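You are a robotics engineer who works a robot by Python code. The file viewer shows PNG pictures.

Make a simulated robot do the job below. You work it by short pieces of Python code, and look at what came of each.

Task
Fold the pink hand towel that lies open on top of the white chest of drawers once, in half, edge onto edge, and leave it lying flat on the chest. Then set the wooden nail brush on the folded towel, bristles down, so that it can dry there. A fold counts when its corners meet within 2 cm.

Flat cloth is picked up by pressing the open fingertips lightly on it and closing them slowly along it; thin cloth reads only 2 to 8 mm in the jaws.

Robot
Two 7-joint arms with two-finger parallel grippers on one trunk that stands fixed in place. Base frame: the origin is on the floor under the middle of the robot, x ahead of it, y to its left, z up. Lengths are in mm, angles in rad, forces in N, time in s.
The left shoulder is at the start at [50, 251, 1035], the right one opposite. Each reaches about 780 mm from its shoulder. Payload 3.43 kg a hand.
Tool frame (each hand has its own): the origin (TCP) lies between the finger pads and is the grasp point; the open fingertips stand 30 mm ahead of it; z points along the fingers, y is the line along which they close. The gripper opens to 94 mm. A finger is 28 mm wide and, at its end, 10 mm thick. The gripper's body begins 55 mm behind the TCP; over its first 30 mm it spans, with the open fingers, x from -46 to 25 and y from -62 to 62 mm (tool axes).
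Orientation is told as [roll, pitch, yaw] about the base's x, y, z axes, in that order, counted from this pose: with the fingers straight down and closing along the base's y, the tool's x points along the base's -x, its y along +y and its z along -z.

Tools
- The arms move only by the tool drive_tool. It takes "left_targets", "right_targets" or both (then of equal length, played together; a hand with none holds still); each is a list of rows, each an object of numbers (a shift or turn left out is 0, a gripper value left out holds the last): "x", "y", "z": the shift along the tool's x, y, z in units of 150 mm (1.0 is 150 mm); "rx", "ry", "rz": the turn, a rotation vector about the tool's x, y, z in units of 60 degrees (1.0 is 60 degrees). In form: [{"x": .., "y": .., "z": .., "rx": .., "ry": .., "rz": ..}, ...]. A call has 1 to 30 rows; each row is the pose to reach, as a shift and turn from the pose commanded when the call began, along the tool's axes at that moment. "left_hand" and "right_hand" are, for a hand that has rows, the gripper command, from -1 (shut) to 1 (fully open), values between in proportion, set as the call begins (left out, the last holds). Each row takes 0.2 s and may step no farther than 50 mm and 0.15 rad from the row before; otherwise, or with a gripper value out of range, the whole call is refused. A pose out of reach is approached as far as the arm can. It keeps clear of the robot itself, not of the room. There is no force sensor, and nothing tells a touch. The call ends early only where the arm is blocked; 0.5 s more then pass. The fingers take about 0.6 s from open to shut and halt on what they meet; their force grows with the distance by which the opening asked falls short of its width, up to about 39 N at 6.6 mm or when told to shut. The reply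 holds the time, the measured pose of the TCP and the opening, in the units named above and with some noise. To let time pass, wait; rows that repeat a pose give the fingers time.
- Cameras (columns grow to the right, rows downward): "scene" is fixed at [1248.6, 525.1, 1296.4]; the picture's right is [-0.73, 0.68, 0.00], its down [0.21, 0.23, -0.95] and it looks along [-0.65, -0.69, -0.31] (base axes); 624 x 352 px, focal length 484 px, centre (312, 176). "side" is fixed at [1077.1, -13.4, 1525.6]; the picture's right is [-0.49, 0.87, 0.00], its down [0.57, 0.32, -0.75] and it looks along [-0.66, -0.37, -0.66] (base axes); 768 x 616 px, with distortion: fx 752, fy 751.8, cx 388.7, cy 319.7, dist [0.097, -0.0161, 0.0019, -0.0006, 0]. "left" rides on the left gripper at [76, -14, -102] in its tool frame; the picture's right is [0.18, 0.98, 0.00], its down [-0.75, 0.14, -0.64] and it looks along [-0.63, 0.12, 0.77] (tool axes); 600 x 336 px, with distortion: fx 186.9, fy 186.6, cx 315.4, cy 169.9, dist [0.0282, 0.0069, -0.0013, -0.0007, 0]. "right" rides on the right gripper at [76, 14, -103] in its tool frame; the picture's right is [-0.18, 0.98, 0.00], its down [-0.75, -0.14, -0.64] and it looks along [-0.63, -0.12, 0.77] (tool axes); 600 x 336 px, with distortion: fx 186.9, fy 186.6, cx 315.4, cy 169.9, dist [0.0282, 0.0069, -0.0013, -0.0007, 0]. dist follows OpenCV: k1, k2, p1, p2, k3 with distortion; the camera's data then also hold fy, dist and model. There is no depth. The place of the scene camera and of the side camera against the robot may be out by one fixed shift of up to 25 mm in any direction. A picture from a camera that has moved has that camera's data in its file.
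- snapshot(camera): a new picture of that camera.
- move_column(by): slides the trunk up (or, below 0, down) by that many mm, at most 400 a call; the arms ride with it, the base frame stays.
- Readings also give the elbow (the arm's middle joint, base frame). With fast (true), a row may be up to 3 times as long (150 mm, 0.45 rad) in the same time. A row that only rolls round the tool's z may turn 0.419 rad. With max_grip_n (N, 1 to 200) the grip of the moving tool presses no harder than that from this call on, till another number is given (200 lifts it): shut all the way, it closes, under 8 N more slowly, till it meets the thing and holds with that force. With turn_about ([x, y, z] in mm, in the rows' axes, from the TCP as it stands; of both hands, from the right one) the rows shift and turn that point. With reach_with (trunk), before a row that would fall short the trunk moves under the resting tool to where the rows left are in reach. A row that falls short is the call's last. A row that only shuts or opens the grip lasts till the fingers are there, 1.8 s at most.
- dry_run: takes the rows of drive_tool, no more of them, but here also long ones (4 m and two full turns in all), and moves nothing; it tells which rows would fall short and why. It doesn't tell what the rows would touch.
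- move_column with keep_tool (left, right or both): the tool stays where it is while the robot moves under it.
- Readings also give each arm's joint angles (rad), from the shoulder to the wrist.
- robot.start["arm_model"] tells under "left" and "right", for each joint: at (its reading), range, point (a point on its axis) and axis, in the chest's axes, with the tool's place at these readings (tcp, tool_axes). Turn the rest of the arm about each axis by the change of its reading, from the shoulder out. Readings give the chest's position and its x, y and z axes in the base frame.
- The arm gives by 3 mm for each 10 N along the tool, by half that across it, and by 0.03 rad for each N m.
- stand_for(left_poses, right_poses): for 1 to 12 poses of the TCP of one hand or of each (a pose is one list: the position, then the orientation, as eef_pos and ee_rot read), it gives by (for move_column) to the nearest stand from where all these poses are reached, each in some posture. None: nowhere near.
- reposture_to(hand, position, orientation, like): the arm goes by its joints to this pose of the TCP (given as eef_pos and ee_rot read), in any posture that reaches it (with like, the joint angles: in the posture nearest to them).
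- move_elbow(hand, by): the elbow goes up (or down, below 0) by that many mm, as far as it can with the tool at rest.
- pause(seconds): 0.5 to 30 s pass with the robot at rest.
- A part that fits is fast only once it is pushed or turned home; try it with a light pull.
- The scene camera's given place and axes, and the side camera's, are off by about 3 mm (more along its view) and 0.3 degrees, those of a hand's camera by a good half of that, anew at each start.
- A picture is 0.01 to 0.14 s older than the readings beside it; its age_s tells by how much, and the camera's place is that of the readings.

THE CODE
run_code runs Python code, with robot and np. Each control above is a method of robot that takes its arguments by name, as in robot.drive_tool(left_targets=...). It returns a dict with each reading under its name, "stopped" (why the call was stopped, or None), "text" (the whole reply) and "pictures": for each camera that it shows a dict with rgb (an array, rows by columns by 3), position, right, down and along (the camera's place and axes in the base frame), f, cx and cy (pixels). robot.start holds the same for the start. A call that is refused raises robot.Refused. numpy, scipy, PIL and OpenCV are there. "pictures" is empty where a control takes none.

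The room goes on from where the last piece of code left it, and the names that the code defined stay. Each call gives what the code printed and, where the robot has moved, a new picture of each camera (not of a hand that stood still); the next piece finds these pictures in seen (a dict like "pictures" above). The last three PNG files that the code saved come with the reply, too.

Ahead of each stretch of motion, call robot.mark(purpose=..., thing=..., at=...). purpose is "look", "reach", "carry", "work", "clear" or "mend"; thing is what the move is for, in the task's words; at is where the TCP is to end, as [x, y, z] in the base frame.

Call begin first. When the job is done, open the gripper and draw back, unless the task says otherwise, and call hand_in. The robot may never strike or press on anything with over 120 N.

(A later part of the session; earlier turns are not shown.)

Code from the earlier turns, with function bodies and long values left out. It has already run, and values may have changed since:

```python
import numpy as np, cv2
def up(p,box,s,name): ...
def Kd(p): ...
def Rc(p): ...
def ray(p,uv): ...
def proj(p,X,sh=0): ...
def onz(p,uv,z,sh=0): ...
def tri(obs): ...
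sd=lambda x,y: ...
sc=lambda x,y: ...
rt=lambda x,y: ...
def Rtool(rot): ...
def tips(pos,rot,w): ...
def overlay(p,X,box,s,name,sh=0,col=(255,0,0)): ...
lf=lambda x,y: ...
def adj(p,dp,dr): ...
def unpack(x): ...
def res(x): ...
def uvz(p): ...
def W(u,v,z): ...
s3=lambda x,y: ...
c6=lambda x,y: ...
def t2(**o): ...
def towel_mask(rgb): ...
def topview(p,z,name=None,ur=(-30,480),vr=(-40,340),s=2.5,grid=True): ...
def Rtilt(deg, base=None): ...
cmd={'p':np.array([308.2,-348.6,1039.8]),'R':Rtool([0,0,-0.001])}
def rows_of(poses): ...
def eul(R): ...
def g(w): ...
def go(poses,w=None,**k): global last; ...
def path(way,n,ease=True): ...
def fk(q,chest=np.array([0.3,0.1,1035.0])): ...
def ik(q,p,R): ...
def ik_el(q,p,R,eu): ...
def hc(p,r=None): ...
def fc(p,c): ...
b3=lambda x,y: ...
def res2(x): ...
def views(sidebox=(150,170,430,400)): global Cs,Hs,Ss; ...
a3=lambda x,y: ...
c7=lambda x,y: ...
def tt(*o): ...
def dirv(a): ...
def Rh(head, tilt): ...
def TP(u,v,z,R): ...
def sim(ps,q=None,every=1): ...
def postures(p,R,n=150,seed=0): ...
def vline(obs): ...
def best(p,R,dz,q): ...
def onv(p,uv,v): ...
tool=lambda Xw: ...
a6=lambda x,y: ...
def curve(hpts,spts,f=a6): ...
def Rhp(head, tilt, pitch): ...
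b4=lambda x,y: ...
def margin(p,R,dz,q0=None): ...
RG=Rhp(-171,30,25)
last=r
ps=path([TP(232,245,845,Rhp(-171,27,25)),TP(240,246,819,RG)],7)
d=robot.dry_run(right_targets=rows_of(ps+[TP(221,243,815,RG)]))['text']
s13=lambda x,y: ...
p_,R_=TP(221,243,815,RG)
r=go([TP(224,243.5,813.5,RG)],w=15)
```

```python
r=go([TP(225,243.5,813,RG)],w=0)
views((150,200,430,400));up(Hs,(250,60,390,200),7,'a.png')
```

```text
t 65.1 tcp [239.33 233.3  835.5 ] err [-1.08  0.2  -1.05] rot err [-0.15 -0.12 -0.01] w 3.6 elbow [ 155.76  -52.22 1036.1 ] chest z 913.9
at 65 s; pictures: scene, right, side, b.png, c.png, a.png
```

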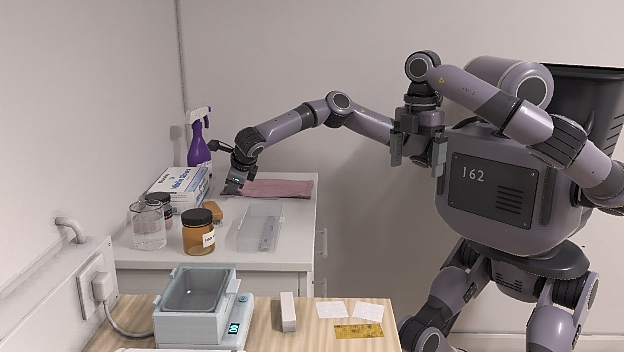

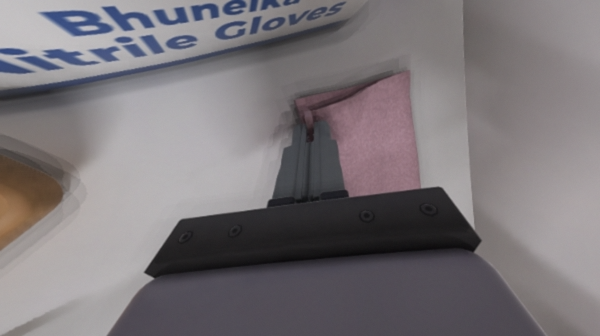

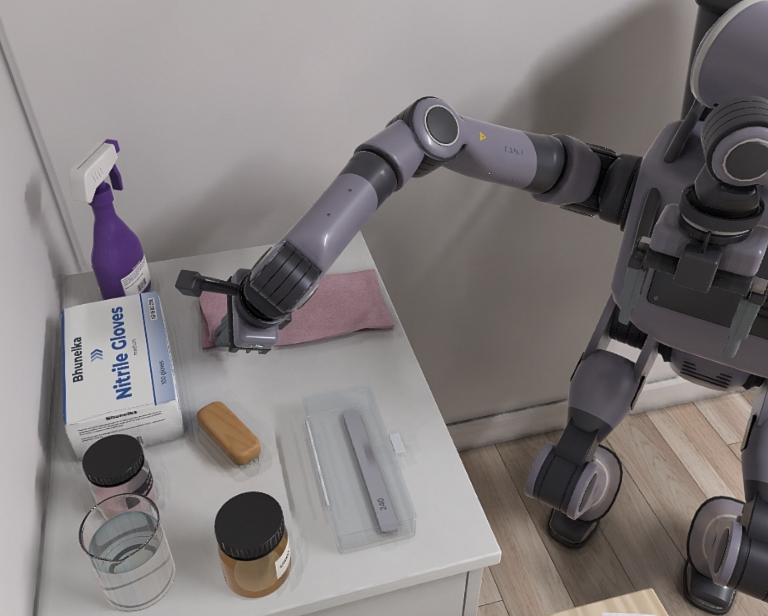

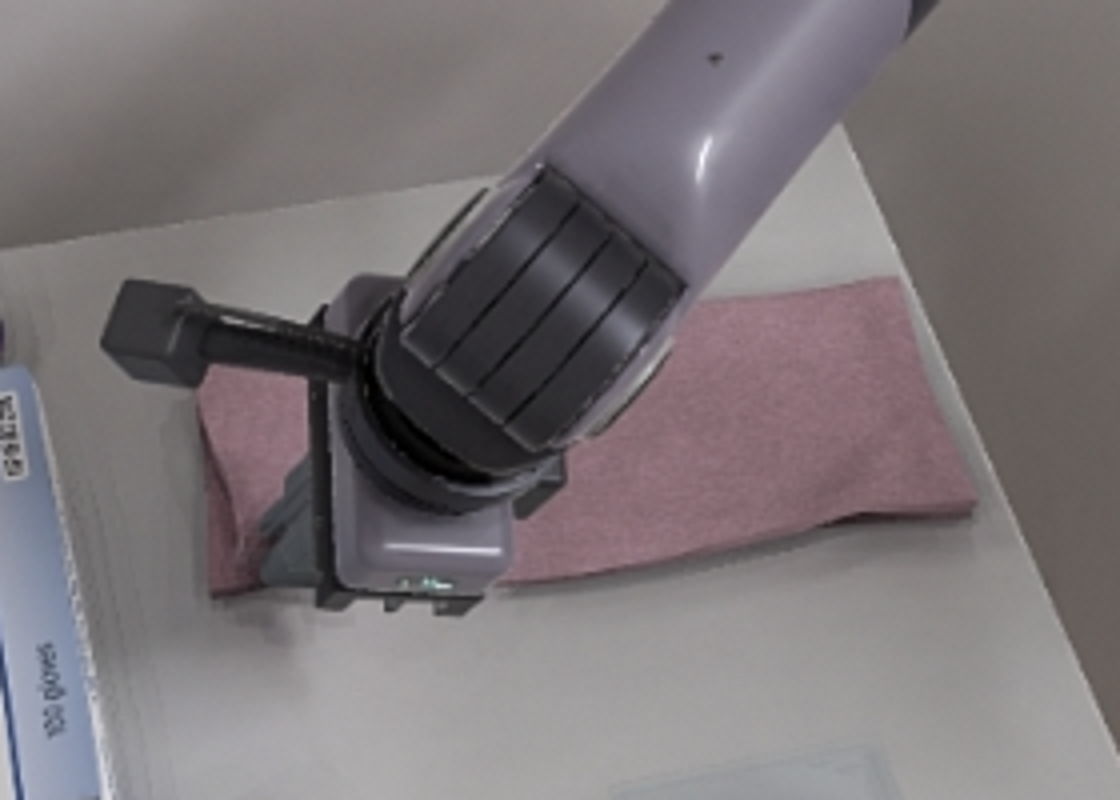

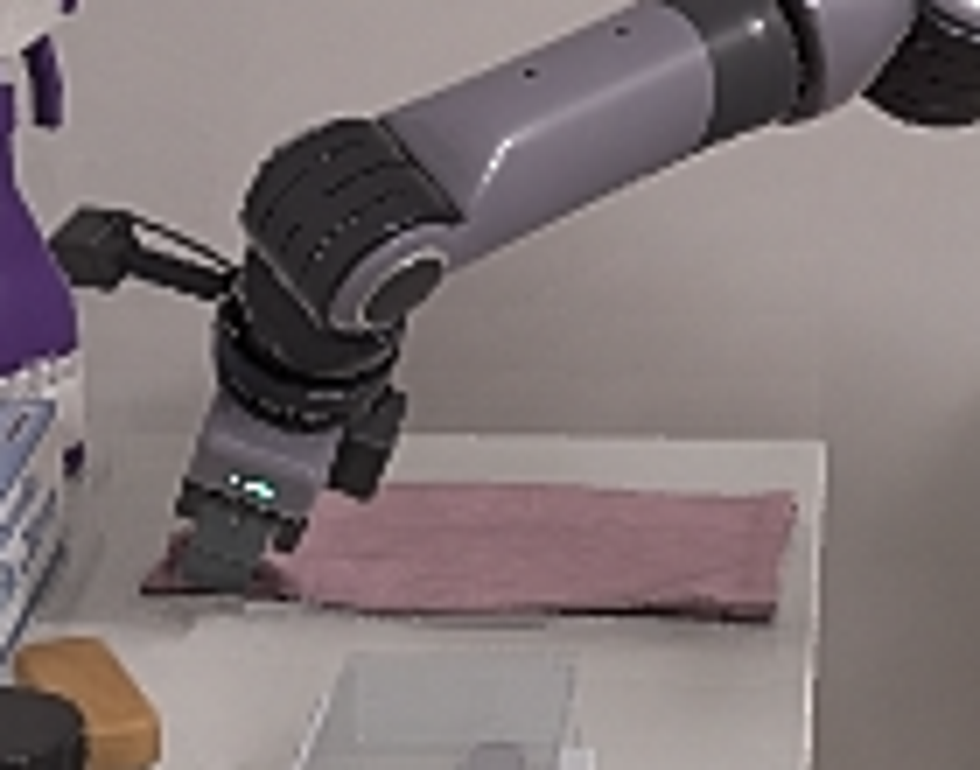

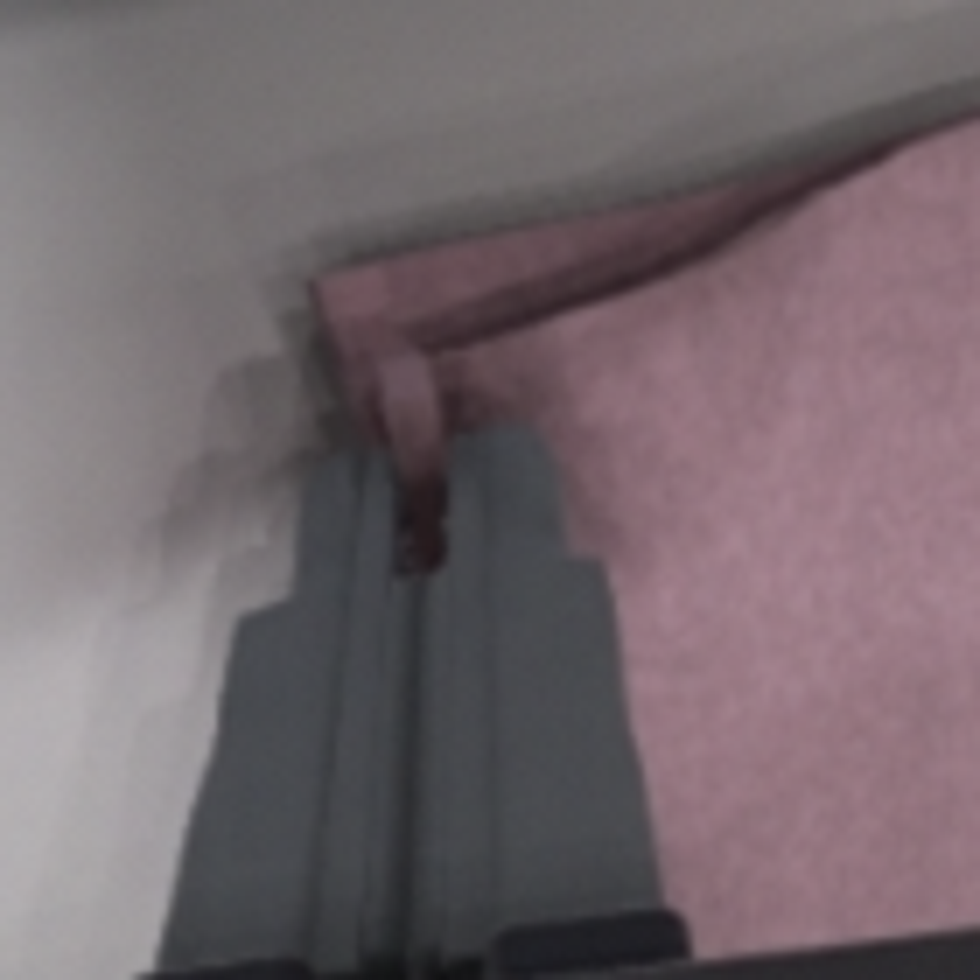

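```python
robot.mark(purpose='mend',thing='pink hand towel: peel the top back corner up and lay it on the corner below',at=[float(x) for x in TP(208,252,815,RG)[0]])
r=go(path([TP(218,242,824,RG),TP(205,238,840,Rhp(-171,27,24))],5))
views((150,200,430,400))
```

```text
max step 9.3 0.021
t 66.5 tcp [218.51 226.75 864.7 ] err [-0.69 -1.15  0.28] rot err [-0.29 -0.06  0.2 ] w 3.6 elbow [ 123.07  -60.96 1052.4 ] chest z 913.9
at 67 s; pictures: scene, right, side, a.png, b.png, c.png
```

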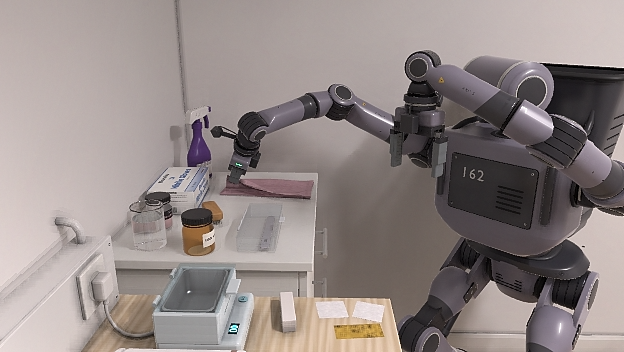

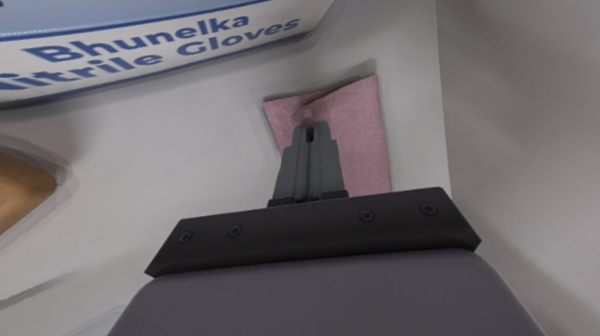

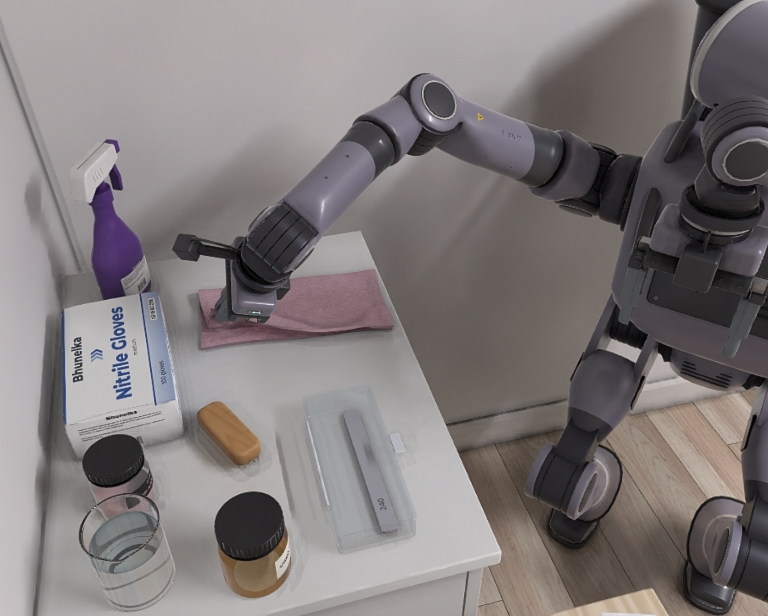

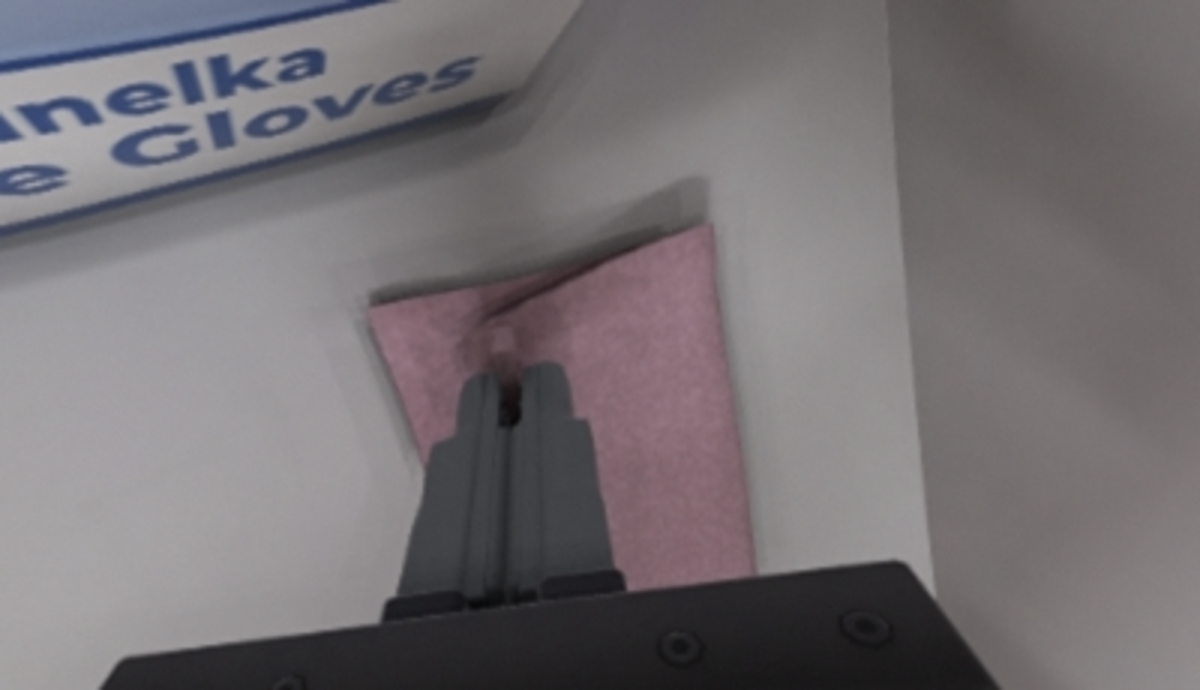

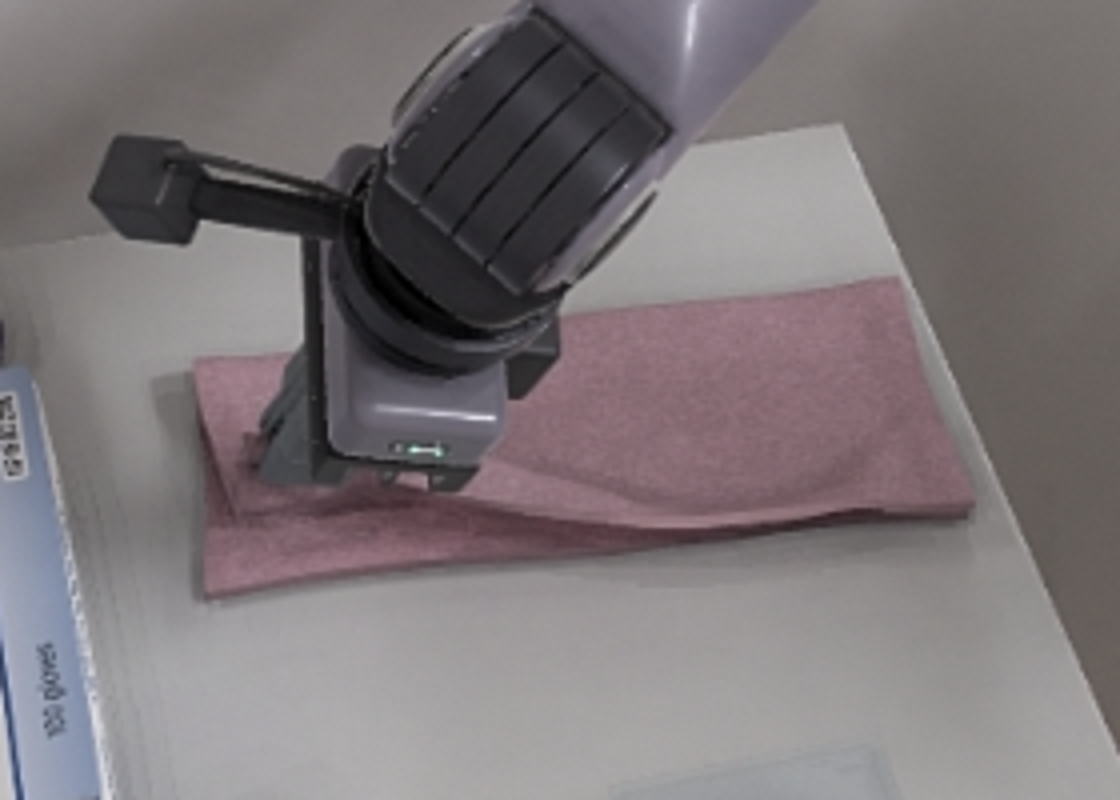

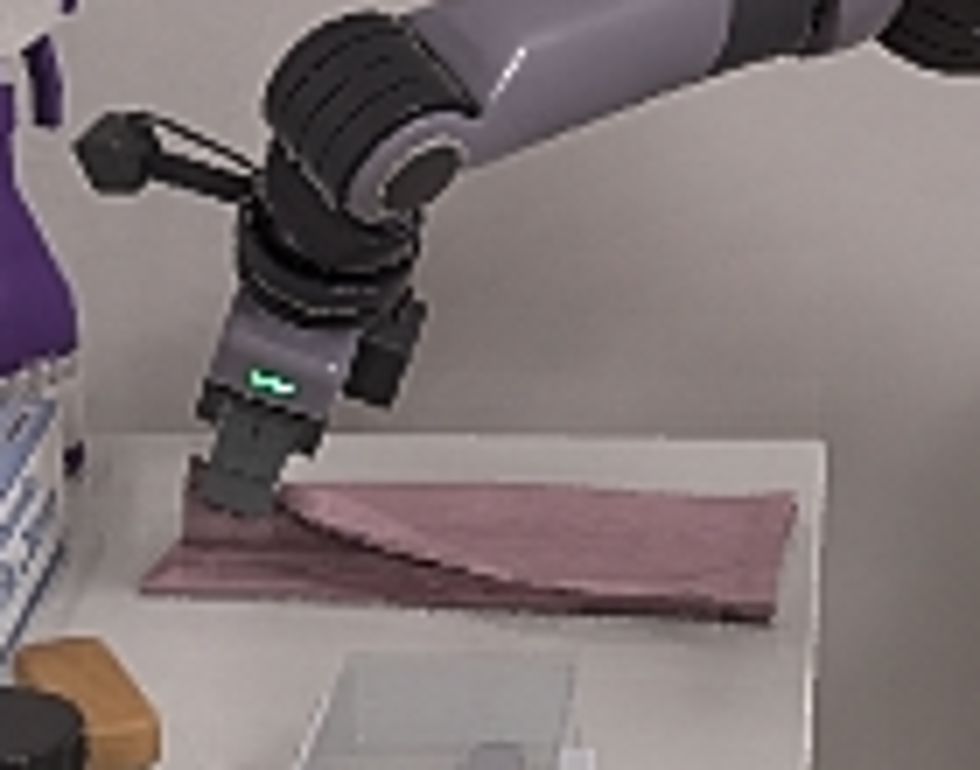

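```python
def meas(nose,cc,z1=809):
    n=uvz(onz(Ss,b4(*nose),z1));c=uvz(onz(Ss,b4(*cc),803));print('nose',n,'C',c,'lower length',np.linalg.norm((n-c)[:2]))
meas((195,358),(206,594))
RH=Rhp(-171,12,18)
r=go(path([TP(172,220,872,Rhp(-171,20,21)),TP(143,201,889,RH),TP(128,198,880,RH),TP(134,206,866,RH)],12))
views((150,170,430,370))
topview(Hs,806,'c.png',ur=(50,270),vr=(120,320),s=4);
```

```text
nose [103.01 268.38 809.  ] C [225.14 276.3  803.  ] lower length 122.38072103283649
max step 15.1 0.044
t 69.5 tcp [139.7  196.95 893.9 ] err [-1.61 -0.82 -0.01] rot err [0.18 0.23 0.08] w 3.5 elbow [  15.08  -83.14 1045.5 ] chest z 913.9
at 70 s; pictures: scene, right, side, a.png, b.png, c.png
```

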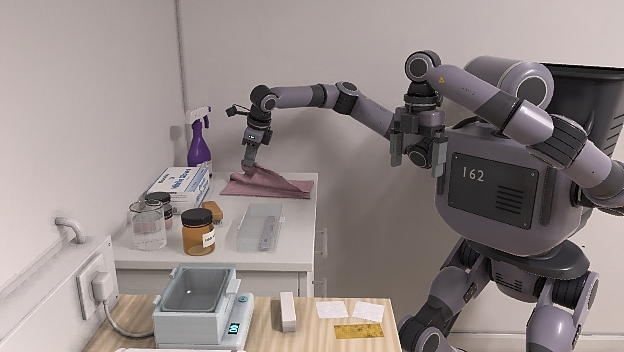

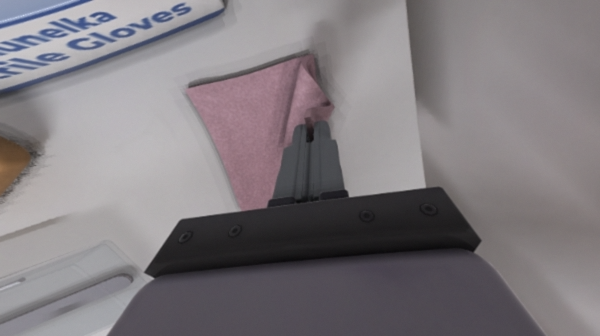

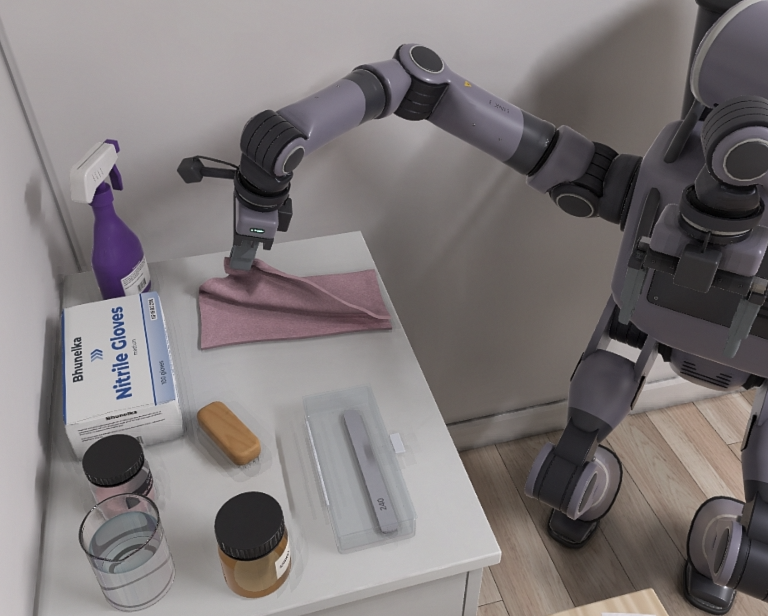

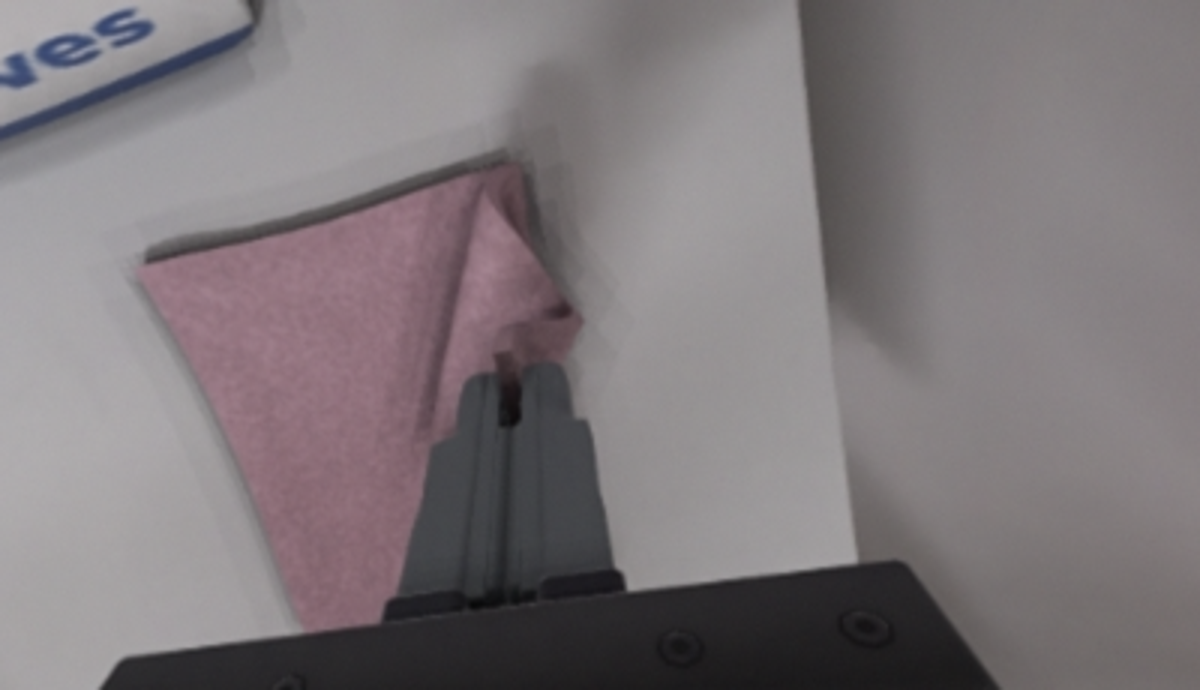

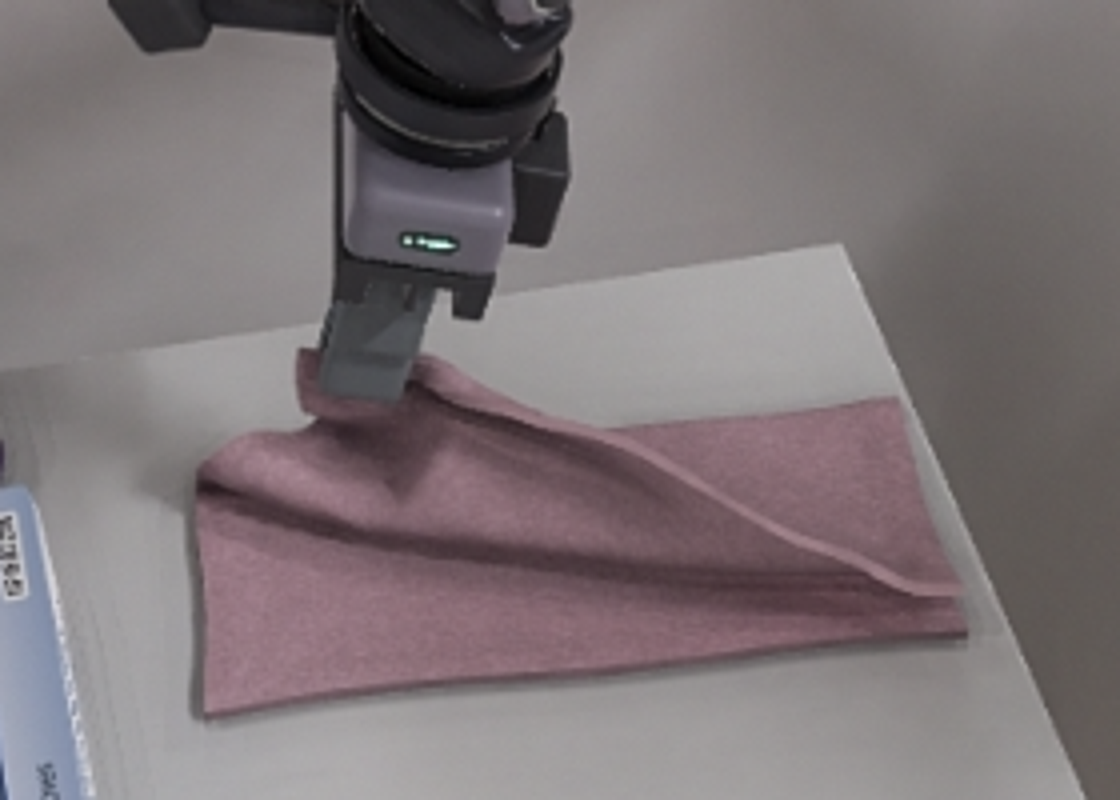

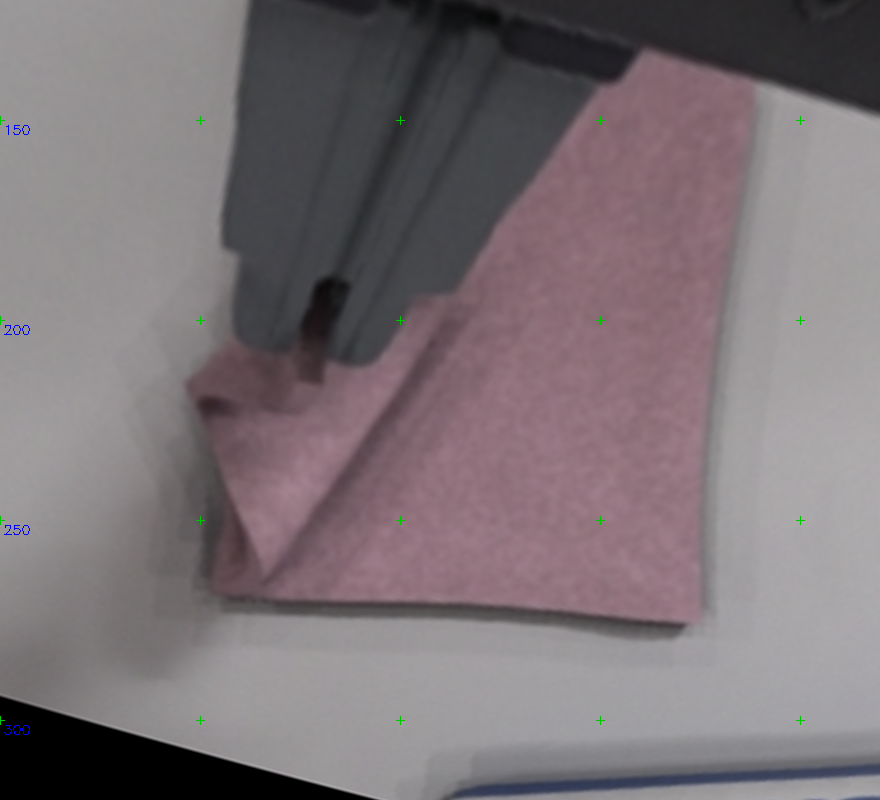

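```python
b4u=lambda x,y:(150+x/4-.5,170+y/4-.5)
up(Ss,(340,280,420,345),12,'a.png');up(Cs,(215,155,325,210),10,'b.png')
Rm=Rtool(last['right_ee_rot']);pm=np.array(last['right_eef_pos'])
Xd,e=tri([(Hs,a3(505,326)),(Ss,b4u(298,349))]);print('D',uvz(Xd),tool(Xd),e)
print('C',tt((Hs,a3(138,268)),(Ss,b4u(204,711))),'B',uvz(onz(Ss,b4u(967,630),803)))
print('A',tt((Ss,b4u(963,588)),(Cs,(309.6,191.5))))
```

```text
D [130.4  226.49 878.18] [24.2   1.25 24.88] [array([1.3, 3.4]), array([-1.7,  0.4])]
C (array([224.77, 276.33, 804.09]), [array([-0.3, -0.5]), array([ 0.3, -0. ])]) B [254.49  16.68 803.  ]
A (array([253.05,  17.27, 822.01]), [array([ 0.3, -0.3]), array([-0.2,  0.1])])
at 70 s; pictures: a.png, b.png
```

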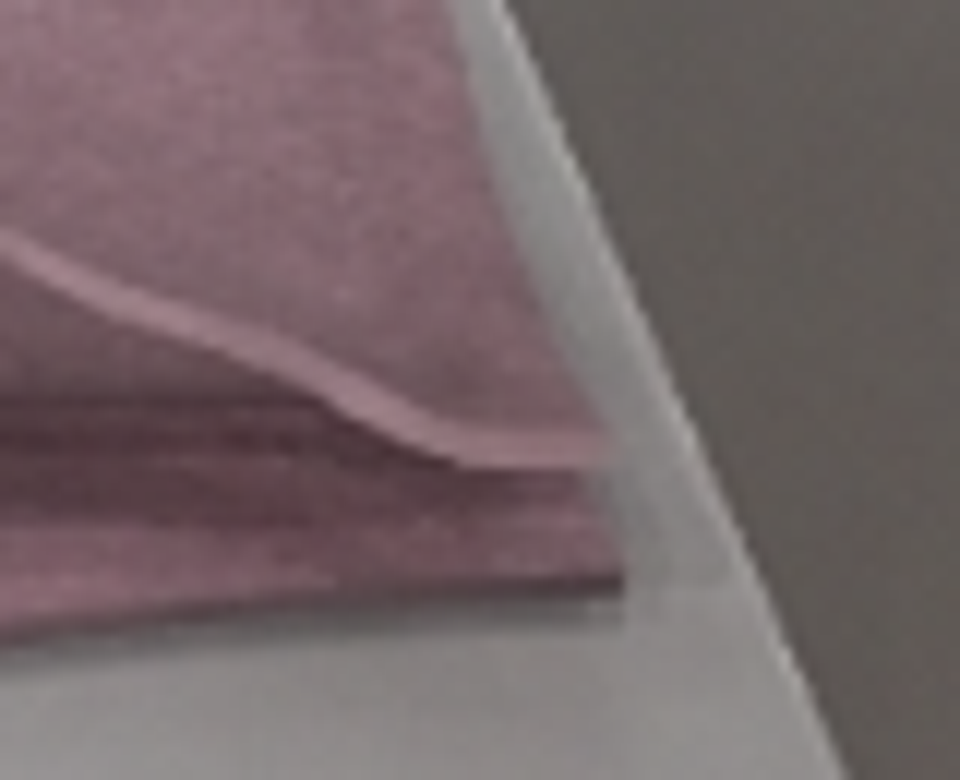

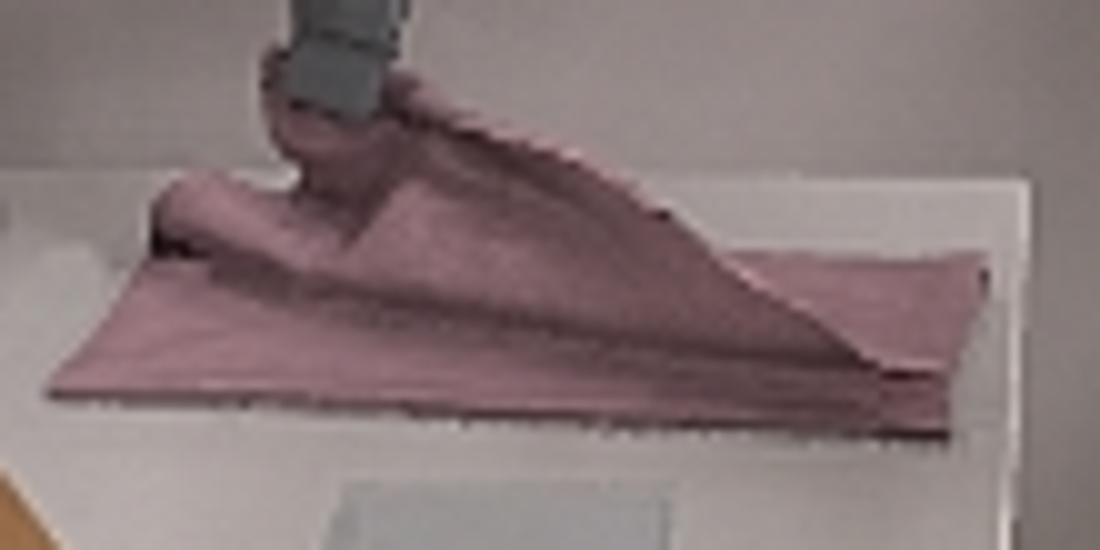

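```python
def DP(u,v,z,R): return (W(u,v,z)-R@np.array([24,0,24.]),R)   # pose from the held corner
r=go(path([DP(138,248,874,Rhp(-171,14,18)),DP(157,264,864,Rhp(-171,17,19))],7))
views((150,170,430,370))
topview(Hs,806,'a.png',ur=(50,270),vr=(120,320),s=4);
```

```text
max step 8.8 0.018
t 71.3 tcp [164.44 235.77 878.  ] err [-1.63  1.22 -0.23] rot err [ 0.16 -0.13  0.23] w 3.5 elbow [  72.18  -64.79 1047.  ] chest z 913.9
at 71 s; pictures: scene, right, side, b.png, c.png, a.png
```

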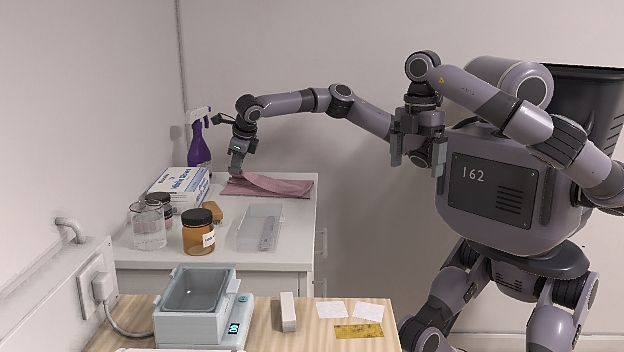

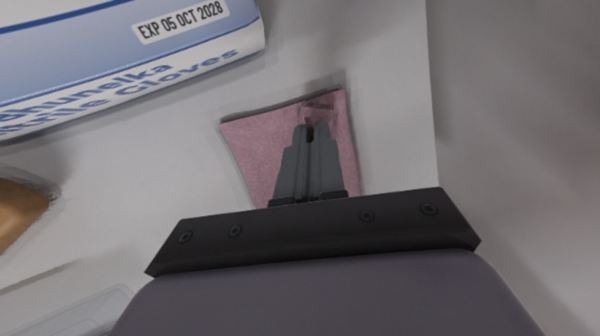

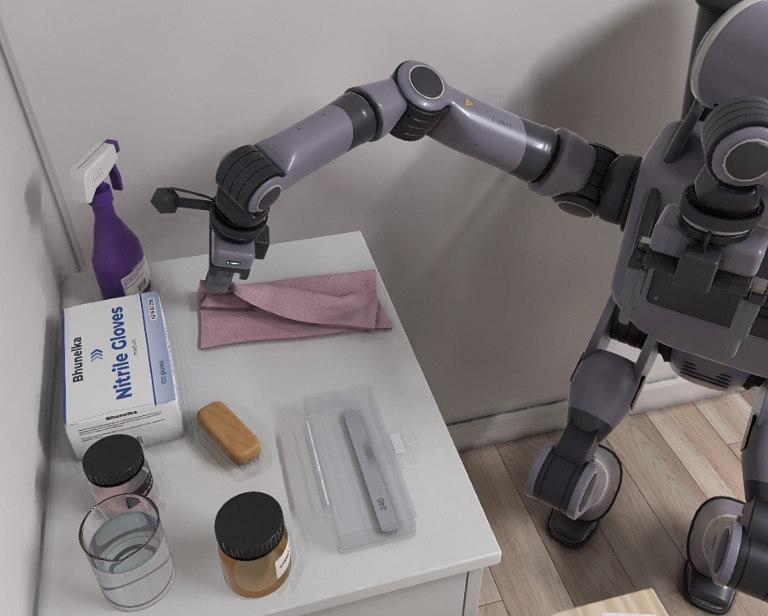

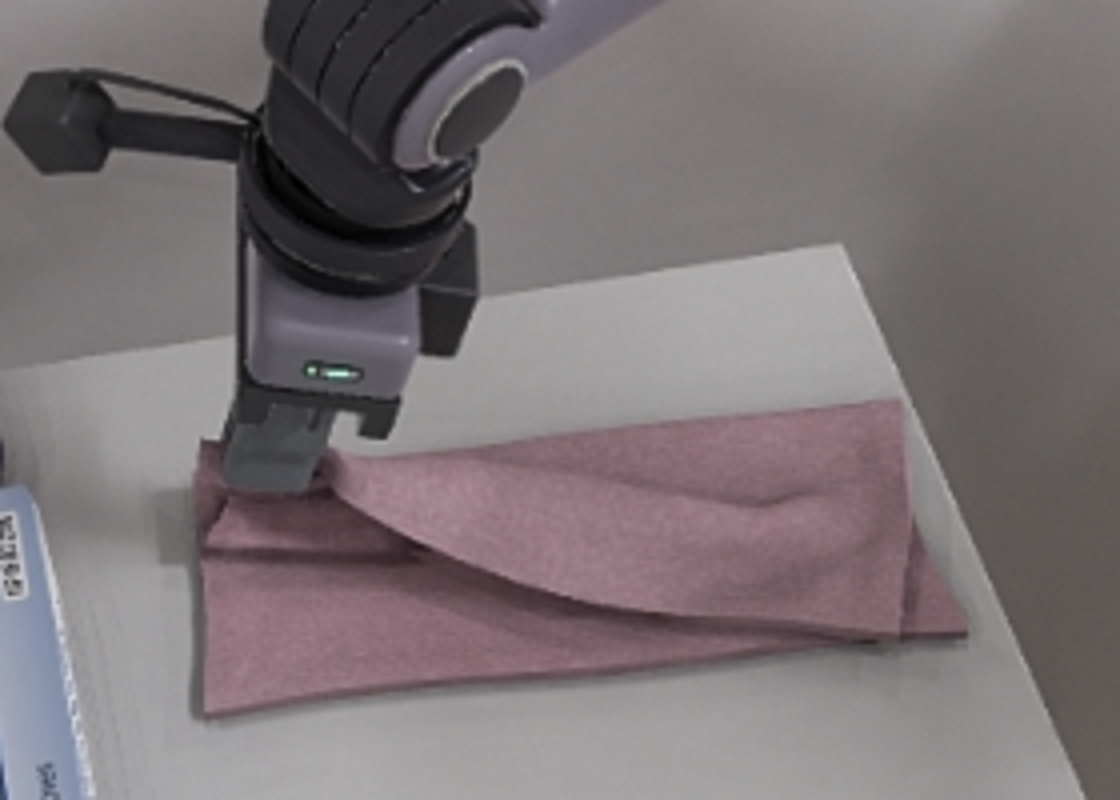

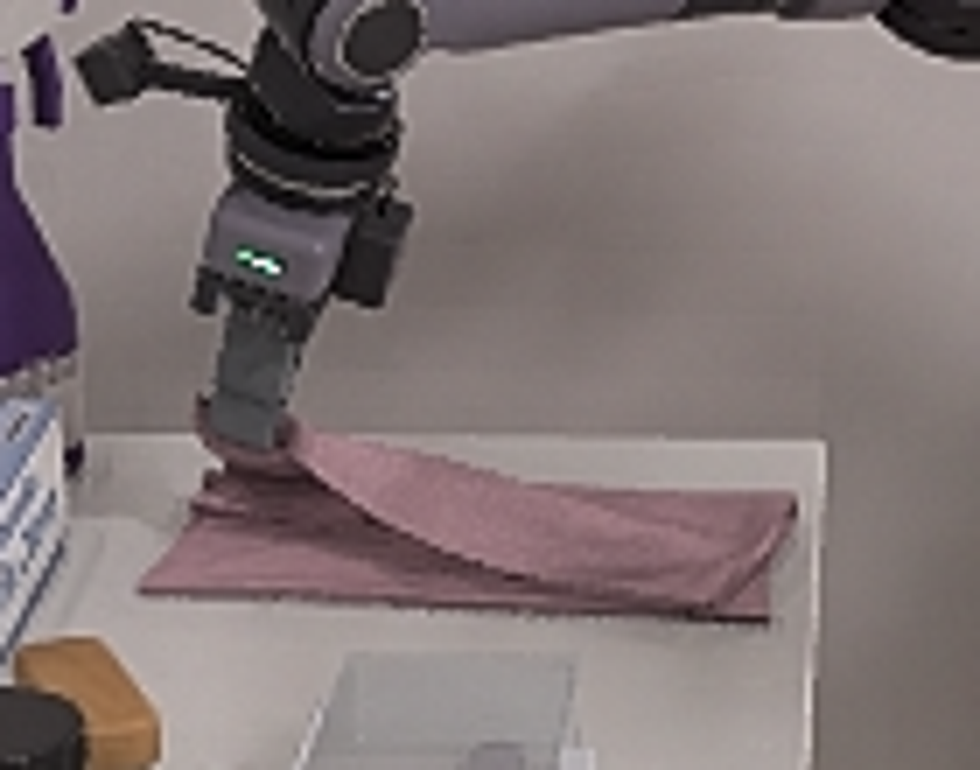

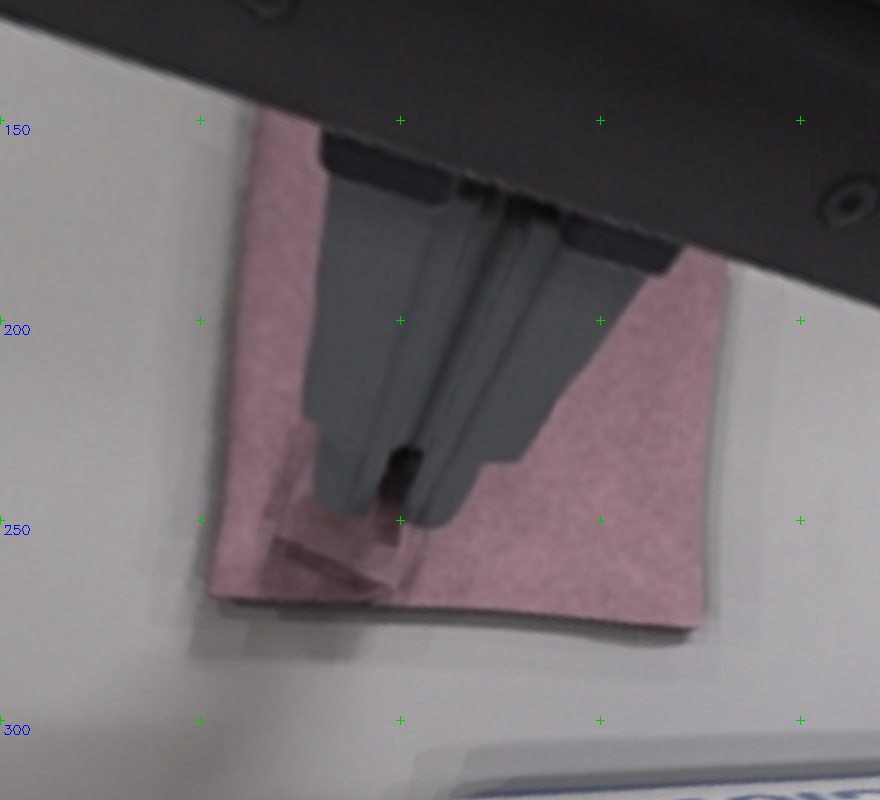

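```python
RG2=Rhp(-172,28,23)
ps=path([DP(185,266,850,Rhp(-171,22,21)),DP(214,270,834,RG2),DP(228,273,822,RG2)],9)
print(uvz(ps[-1][0]+30*RG2[:,2]))
d=robot.dry_run(right_targets=rows_of(ps))['text'];print(d)
if 'every row' in d:
    r=go(ps);print(r['right_joint angles'])
views((150,200,430,400))
topview(Hs,806,'a.png',ur=(70,290),vr=(120,320),s=4);
```

```text
max step 11.4 0.039
[223.82 252.47 808.84]
every row is in reach
t 73.5 tcp [238.37 241.43 837.1 ] err [ 0.08 -1.24  3.87] rot err [-0.38 -0.26 -0.04] w 3.5 elbow [ 157.57  -47.54 1029.5 ] chest z 914.1
[-1.007, 2.487, 0.501, 0.885, 1.735, -1.473, -2.323]
at 73 s; pictures: scene, right, side, b.png, c.png, a.png
```

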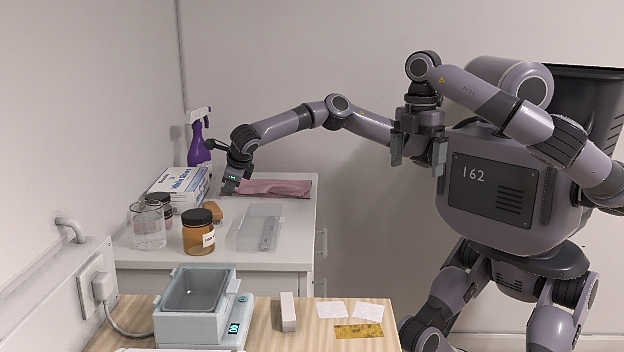

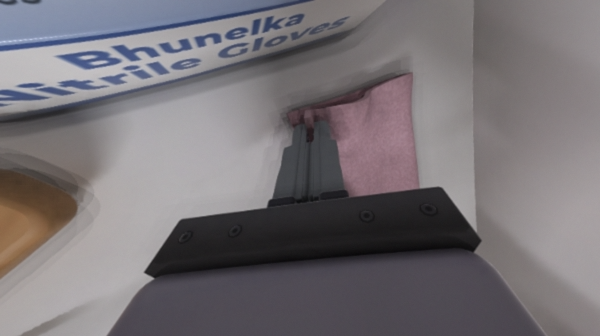

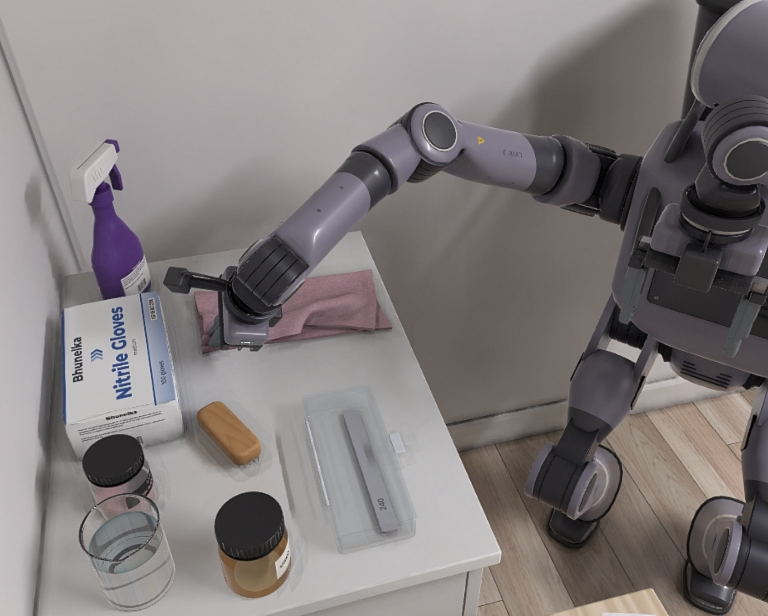

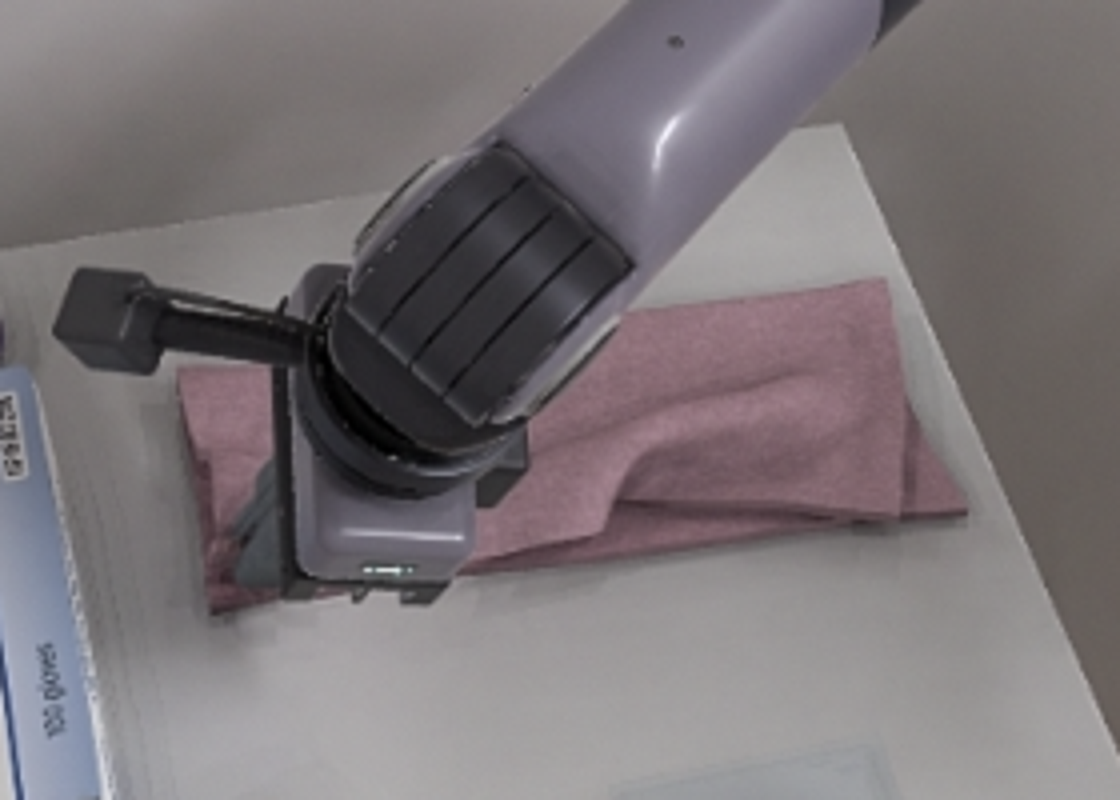

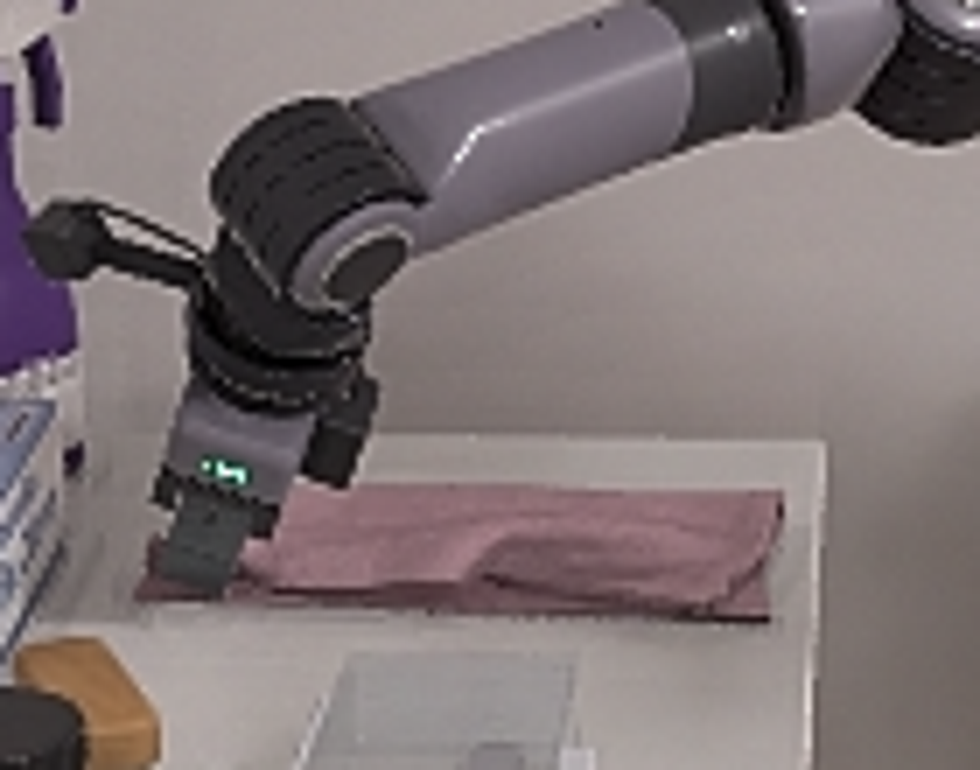

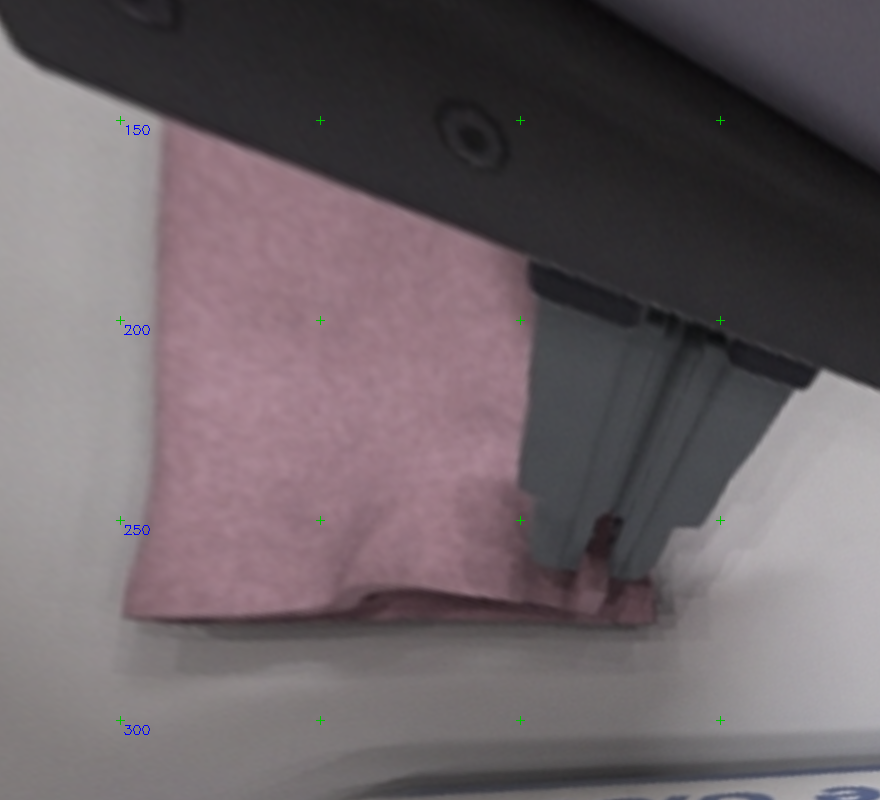

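```python
meas((178,368),(211,611))
up(Hs,(270,55,430,160),7,'a.png');up(Ss,(180,280,250,365),12,'b.png')
print('nose',tt((Hs,(411,73)),(Ss,b4(178,368))))
print('C',tt((Hs,(288.5,111)),(Ss,b4(211,611))))
print('A',tt((Ss,b4(900,514)),(Cs,c7(716,603))),'B',uvz(onz(Ss,b4(968,511),803)))
topview(Ss,808,'c.png',ur=(50,330),vr=(-30,320),s=3);
```

```text
nose [107.25 274.81 809.  ] C [234.03 275.44 803.  ] lower length 126.78706285270972
nose (array([109.7 , 274.23, 811.6 ]), [array([-0.7, -0.3]), array([ 0.2, -0.4])])
C (array([229.27, 276.1 , 798.65]), [array([0.2, 0.5]), array([-0.3,  0.1])])
A (array([256.42,  39.97, 810.07]), [array([ 1. , -0.9]), array([-0.6,  0.3])]) B [255.09  16.48 803.  ]
at 73 s; pictures: a.png, b.png, c.png
```

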